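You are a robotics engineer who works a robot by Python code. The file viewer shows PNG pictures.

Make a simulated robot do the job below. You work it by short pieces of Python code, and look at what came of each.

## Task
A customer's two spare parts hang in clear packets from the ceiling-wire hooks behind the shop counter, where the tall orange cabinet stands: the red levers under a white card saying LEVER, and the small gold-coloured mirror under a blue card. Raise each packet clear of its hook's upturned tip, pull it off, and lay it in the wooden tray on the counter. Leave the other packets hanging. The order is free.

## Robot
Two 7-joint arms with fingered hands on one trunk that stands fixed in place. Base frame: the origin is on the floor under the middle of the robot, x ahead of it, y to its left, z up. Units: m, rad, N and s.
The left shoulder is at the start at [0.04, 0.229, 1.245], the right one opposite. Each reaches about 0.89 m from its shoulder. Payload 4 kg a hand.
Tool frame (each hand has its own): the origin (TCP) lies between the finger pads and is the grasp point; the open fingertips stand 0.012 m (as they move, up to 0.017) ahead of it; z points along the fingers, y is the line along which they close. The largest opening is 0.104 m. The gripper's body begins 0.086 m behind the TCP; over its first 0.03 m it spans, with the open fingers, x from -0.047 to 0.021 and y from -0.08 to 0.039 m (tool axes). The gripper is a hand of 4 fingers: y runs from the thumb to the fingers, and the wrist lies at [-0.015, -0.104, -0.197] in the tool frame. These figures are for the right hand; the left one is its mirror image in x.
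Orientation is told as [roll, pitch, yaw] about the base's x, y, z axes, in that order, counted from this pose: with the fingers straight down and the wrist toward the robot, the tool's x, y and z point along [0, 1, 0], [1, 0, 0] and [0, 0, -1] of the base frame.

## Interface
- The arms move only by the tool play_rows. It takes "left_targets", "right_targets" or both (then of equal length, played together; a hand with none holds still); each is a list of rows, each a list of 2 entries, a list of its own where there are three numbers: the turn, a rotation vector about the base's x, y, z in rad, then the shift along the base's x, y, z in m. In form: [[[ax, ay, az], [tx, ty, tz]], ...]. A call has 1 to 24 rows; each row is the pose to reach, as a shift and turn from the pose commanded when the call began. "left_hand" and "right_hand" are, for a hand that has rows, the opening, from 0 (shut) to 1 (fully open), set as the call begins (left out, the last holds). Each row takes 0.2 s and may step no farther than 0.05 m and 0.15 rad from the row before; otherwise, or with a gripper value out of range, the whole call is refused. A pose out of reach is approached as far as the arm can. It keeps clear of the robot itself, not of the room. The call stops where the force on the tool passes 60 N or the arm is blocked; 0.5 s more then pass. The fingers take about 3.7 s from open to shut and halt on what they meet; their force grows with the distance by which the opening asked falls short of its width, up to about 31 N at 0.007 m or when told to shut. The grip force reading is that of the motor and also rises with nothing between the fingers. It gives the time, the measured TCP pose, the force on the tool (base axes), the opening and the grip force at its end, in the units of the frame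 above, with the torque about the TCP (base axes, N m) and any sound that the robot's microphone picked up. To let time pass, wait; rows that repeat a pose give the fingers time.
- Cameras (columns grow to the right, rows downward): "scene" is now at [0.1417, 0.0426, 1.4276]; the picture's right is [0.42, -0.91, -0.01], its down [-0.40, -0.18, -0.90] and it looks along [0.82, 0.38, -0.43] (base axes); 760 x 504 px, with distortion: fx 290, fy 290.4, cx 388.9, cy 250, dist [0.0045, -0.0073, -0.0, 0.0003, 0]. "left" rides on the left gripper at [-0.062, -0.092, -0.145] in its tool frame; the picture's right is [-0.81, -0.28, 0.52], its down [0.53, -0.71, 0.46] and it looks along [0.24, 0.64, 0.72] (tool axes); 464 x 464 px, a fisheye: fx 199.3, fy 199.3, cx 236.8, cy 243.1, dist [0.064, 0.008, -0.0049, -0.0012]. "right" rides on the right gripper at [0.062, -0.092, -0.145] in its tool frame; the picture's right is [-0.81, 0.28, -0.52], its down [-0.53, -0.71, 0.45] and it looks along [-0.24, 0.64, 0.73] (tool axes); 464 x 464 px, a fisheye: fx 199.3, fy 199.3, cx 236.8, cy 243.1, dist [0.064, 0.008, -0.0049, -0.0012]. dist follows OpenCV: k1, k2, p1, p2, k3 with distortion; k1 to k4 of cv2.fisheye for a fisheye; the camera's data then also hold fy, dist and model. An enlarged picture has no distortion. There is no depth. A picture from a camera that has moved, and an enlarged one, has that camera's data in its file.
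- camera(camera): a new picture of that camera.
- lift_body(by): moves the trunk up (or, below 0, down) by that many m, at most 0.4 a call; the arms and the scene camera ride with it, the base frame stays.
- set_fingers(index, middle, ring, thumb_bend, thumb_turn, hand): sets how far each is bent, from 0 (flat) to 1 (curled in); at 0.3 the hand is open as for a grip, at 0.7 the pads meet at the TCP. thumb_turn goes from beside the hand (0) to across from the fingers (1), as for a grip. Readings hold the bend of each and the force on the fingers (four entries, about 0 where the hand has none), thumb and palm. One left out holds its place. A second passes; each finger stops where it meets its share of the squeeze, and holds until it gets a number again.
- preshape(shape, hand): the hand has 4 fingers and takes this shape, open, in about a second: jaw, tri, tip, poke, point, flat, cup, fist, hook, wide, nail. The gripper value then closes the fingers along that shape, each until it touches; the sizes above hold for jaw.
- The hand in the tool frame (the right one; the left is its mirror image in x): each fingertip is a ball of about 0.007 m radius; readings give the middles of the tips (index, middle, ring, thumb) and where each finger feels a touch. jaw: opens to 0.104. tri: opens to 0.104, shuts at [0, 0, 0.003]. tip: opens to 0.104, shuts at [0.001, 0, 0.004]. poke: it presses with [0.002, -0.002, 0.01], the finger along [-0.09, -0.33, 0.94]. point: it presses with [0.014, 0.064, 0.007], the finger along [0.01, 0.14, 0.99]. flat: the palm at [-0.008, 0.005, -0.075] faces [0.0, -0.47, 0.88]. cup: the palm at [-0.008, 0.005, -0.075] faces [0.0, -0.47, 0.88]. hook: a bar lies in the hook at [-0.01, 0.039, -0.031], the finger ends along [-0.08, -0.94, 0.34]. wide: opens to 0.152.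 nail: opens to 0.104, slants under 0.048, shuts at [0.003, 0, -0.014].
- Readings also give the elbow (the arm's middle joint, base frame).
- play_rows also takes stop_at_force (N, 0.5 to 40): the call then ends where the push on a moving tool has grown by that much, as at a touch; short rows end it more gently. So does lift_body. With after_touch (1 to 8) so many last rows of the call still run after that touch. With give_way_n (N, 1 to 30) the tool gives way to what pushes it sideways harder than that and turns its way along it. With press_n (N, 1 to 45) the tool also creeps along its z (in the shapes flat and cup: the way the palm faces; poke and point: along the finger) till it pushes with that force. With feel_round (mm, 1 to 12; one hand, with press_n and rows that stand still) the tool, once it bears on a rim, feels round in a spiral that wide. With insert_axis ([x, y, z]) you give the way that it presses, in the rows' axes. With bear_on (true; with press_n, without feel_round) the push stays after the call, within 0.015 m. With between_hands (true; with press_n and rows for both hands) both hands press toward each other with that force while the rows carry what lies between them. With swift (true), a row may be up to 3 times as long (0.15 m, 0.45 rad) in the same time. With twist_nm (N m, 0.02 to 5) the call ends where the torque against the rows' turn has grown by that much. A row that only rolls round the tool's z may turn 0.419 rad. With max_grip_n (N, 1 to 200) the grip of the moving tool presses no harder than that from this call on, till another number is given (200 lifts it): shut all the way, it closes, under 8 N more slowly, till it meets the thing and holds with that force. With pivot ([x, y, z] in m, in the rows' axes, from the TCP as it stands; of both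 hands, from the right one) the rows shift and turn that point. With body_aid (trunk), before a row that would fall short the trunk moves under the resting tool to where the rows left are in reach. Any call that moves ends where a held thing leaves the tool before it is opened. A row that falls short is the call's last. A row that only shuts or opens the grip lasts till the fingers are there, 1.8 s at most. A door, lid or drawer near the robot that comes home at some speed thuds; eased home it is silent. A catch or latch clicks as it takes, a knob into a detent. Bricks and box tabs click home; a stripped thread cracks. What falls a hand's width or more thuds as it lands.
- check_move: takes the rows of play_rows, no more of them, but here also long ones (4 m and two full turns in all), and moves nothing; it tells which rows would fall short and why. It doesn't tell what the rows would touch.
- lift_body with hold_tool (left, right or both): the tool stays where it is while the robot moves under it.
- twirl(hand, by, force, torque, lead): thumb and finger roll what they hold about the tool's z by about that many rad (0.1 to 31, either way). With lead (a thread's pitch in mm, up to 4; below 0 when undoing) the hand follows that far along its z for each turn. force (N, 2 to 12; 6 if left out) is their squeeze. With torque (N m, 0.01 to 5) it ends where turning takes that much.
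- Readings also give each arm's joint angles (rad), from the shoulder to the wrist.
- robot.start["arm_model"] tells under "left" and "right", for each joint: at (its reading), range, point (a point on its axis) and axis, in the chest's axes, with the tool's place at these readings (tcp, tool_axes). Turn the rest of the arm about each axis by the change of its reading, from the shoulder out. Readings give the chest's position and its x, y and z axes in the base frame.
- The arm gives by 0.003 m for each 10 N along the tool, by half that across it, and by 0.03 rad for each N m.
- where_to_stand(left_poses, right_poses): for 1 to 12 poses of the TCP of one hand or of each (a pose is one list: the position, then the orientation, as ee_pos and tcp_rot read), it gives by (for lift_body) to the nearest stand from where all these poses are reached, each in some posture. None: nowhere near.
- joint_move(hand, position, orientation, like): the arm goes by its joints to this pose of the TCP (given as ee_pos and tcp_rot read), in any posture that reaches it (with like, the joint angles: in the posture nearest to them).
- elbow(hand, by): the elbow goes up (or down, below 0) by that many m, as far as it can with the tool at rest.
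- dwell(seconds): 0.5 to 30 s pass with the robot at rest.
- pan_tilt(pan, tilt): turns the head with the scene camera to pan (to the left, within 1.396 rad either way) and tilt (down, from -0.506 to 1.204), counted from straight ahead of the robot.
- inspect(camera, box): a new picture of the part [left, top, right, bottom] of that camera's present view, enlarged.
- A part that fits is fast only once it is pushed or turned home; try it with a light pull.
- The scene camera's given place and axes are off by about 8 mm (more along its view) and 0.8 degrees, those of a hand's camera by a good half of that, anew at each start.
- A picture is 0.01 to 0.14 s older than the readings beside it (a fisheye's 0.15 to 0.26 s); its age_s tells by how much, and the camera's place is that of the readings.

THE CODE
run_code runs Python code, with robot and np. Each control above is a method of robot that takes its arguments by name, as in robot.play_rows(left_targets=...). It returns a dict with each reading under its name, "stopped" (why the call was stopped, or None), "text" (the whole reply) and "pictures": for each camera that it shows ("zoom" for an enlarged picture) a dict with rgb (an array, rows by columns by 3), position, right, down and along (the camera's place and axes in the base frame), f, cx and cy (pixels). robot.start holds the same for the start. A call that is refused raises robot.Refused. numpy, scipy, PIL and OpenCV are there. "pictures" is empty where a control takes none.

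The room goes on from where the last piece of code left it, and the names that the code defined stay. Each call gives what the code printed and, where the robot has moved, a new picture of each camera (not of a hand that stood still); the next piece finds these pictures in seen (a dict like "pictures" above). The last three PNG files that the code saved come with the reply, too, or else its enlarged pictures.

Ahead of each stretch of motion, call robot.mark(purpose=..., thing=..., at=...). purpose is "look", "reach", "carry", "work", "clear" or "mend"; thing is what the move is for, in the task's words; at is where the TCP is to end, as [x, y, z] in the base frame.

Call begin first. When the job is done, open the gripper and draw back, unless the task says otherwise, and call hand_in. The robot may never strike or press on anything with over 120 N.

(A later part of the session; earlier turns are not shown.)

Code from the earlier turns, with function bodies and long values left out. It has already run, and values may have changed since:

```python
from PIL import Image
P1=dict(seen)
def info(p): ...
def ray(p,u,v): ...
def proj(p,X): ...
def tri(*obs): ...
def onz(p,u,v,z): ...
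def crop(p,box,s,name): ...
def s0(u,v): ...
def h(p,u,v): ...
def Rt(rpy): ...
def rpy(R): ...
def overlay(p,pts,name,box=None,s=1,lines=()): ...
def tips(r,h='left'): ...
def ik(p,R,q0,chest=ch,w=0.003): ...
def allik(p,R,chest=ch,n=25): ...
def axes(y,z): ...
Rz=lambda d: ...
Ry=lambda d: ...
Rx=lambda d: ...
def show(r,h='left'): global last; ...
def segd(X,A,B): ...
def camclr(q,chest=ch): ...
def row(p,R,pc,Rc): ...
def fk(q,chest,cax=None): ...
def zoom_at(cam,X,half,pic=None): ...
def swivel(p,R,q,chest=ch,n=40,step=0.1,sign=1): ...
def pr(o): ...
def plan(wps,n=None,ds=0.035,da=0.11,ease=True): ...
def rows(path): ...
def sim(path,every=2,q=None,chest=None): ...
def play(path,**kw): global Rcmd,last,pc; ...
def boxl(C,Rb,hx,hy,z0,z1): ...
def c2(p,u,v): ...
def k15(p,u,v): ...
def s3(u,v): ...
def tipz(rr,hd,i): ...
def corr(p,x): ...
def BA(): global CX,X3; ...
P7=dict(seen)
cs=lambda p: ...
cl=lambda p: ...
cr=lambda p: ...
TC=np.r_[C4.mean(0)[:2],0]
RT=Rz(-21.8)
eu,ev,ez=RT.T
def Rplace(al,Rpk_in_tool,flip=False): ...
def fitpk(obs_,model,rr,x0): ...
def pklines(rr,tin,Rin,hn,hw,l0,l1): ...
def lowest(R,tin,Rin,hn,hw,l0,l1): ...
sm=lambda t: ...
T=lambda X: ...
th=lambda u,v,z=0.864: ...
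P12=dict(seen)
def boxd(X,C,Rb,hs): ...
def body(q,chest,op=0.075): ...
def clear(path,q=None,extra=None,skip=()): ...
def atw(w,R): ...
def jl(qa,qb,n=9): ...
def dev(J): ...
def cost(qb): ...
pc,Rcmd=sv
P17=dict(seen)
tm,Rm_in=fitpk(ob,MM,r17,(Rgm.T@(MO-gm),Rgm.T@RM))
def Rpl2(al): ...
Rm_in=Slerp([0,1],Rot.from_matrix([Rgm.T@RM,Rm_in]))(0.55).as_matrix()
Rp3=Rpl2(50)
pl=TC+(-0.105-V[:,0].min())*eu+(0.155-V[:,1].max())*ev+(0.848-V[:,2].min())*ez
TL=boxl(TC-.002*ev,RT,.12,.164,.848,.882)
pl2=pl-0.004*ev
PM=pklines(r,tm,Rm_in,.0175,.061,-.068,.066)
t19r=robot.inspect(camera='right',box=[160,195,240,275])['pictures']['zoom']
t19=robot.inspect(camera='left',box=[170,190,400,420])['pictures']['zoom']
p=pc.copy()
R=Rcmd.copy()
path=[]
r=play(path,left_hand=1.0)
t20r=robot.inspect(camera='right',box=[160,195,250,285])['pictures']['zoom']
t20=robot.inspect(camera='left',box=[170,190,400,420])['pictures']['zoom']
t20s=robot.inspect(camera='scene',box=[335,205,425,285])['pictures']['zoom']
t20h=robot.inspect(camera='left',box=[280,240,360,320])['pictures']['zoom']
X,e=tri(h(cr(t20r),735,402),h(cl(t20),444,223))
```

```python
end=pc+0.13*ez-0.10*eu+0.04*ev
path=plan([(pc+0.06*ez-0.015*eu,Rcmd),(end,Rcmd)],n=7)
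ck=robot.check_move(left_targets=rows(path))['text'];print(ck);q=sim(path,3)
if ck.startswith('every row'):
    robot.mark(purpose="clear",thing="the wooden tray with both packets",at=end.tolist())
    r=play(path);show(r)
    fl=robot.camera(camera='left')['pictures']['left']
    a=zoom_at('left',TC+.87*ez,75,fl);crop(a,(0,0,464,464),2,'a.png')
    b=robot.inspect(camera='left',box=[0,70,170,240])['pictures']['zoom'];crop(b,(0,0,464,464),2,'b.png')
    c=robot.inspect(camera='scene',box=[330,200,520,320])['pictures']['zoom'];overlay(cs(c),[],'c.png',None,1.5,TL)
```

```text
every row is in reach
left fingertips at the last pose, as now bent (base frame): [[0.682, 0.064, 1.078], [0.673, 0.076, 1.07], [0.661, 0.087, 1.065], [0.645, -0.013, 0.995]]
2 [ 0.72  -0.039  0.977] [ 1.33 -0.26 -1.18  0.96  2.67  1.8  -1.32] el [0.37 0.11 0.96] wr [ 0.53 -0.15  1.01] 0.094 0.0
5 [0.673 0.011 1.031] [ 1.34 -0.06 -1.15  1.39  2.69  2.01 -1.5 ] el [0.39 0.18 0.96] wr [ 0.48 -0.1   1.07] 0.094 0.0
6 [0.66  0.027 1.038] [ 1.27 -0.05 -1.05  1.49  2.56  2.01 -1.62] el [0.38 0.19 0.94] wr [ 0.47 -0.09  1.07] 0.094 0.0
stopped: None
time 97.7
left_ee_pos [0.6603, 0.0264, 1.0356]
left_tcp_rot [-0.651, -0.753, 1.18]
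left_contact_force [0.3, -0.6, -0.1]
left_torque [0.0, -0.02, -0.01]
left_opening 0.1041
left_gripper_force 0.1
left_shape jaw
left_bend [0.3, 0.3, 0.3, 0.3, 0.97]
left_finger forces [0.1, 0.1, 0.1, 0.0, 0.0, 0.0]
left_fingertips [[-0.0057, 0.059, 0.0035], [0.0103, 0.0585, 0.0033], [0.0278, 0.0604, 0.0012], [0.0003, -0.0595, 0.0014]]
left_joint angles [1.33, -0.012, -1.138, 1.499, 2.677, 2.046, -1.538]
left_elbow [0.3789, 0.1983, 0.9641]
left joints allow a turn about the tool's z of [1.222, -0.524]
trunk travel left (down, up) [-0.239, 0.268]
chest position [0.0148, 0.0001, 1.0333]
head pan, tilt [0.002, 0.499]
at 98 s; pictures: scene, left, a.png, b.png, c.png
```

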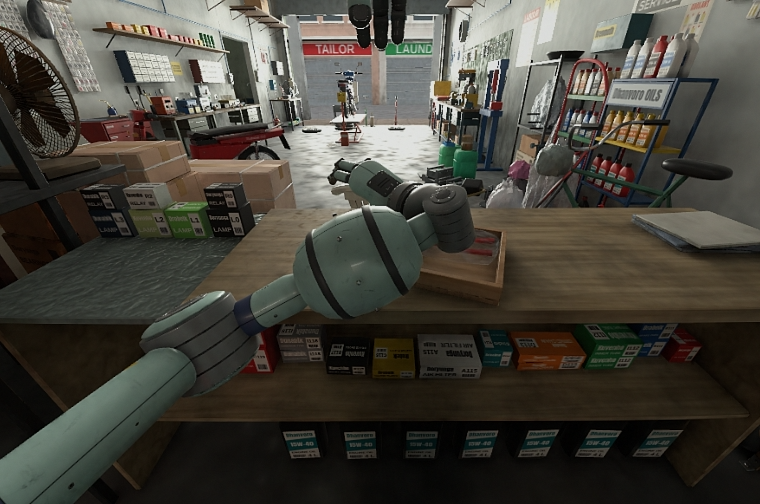

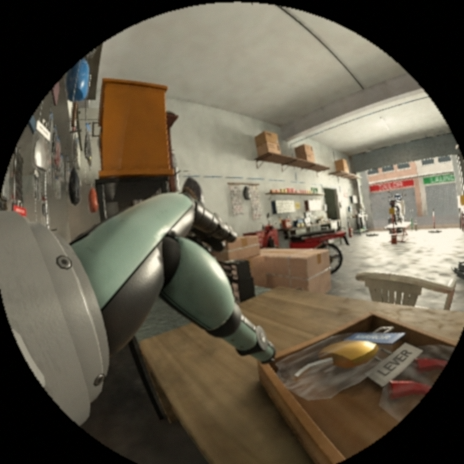

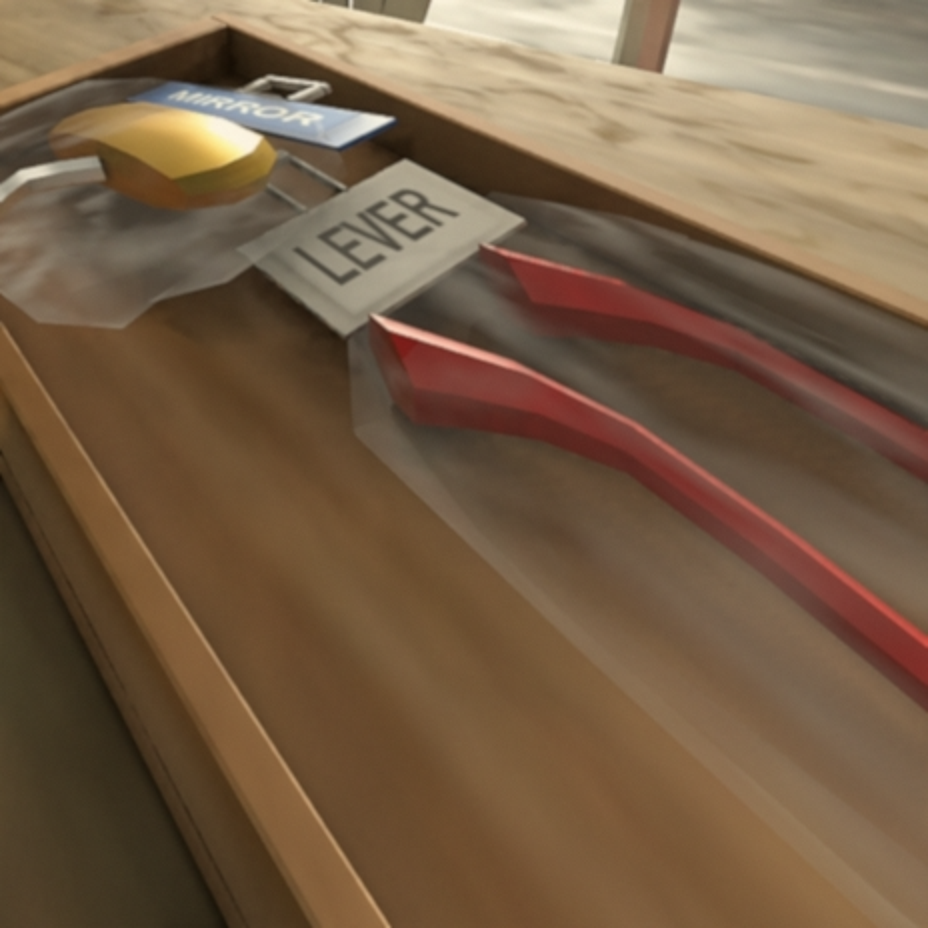

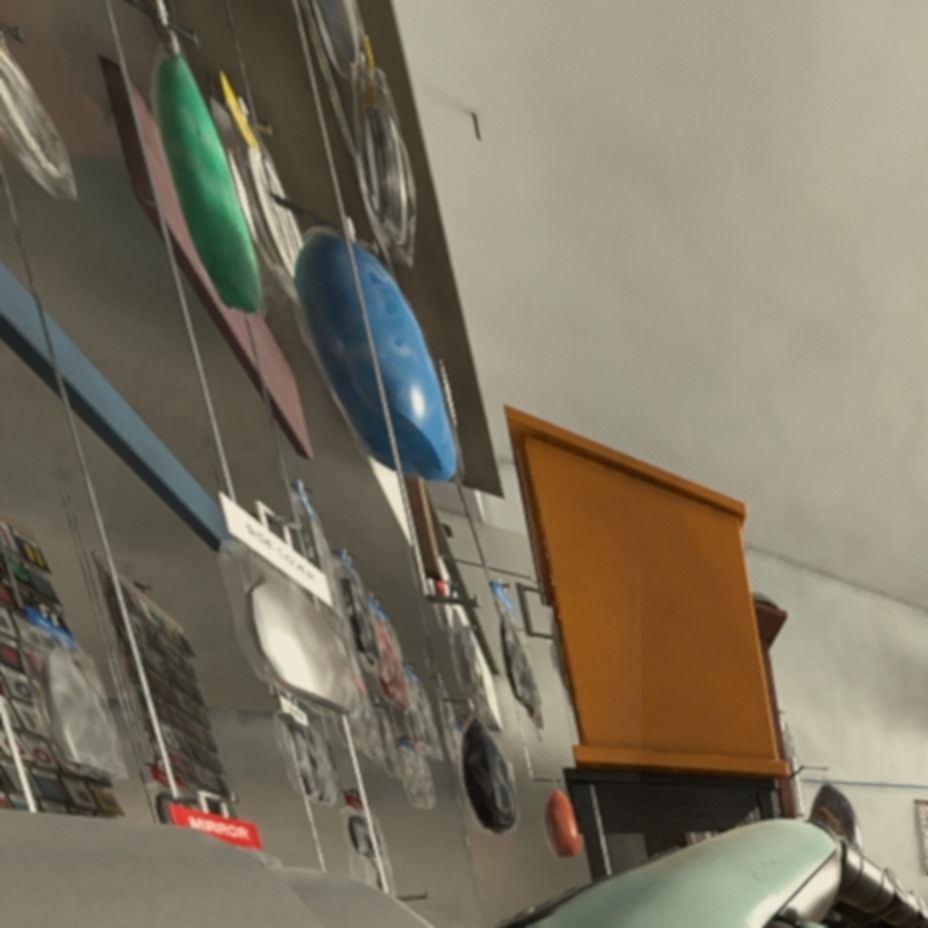

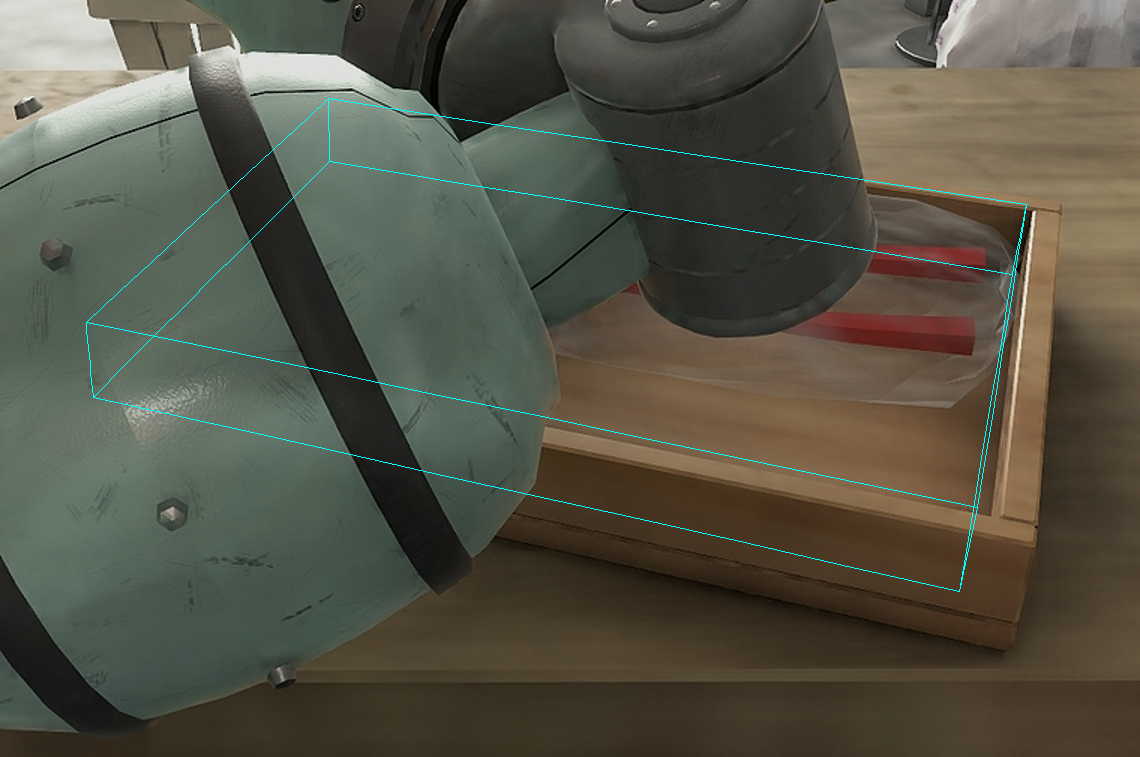

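```python
f=robot.inspect(camera='left',box=[255,290,445,440])['pictures']['zoom'];crop(f,(0,0,464,464),2,'a.png')
X,e=tri(h(cr(t20r),789,359),h(cl(a),395,119));print('mirror card corner now',T(X),e)
im=Image.new('RGB',(1320,860))
for i,(p,b) in enumerate(((P1['scene'],(160,0,490,430)),(P7['scene'],(160,0,490,430)),(P12['scene'],(100,0,430,430)),(P17['scene'],(100,0,430,430)))):
    im.paste(Image.fromarray(p['rgb']).crop(b),(330*i,0))
im.crop((0,0,1320,430)).save('b.png')
```

```text
mirror card corner now [0.062 0.048 0.906] [0.0003, 0.0003]
at 98 s; pictures: a.png, b.png
```

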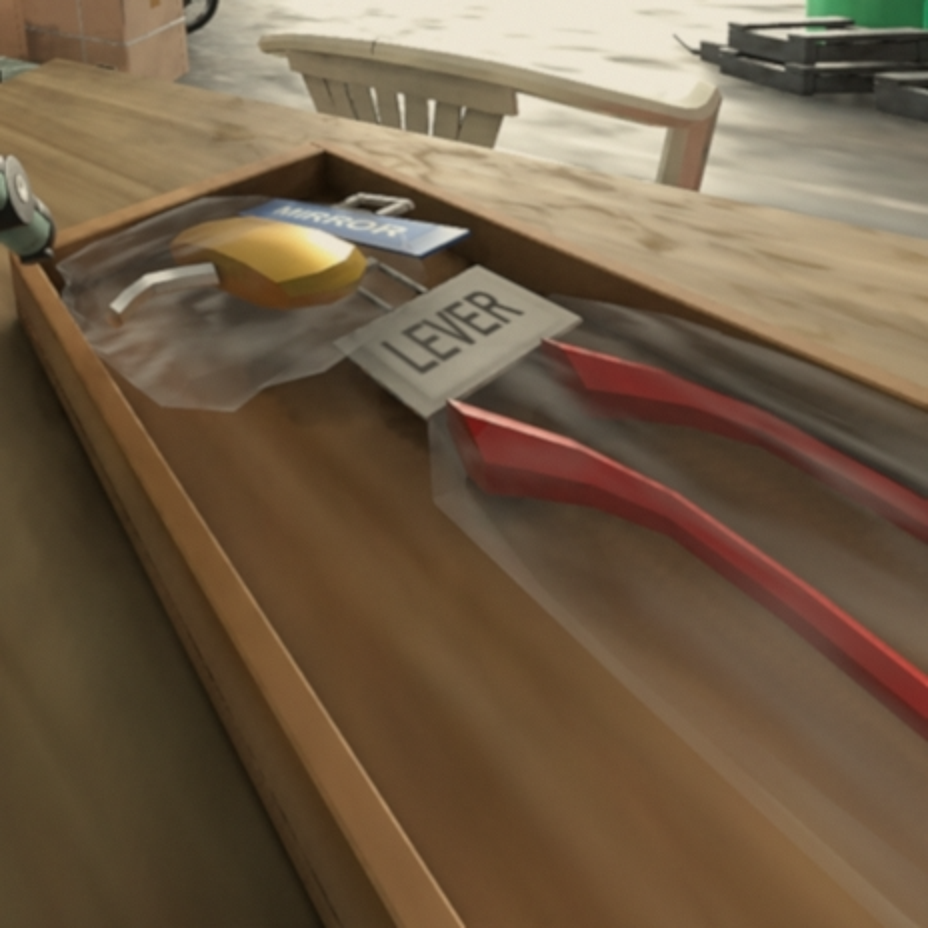

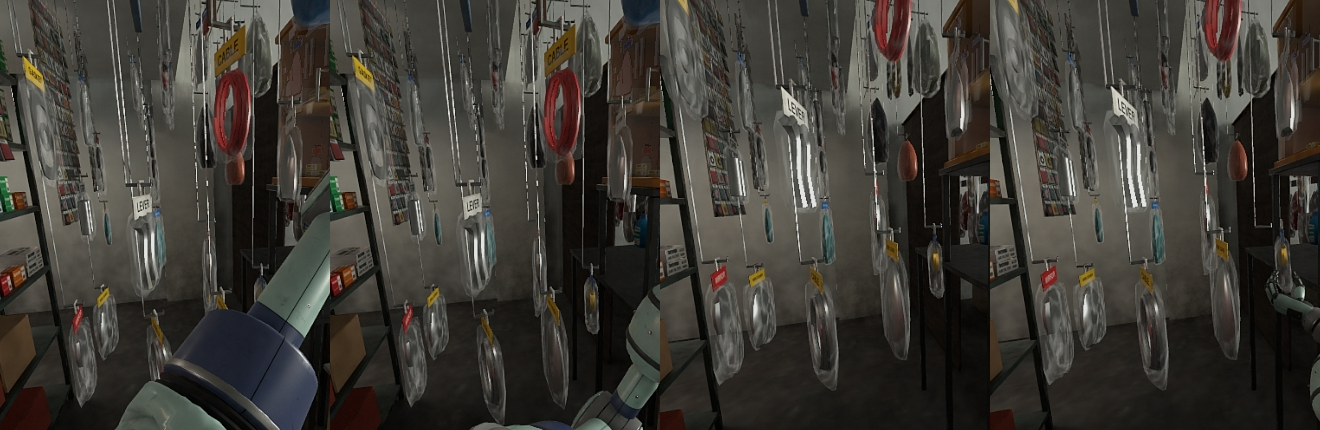

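Request:
hand_in()

```text
Handed in.
```

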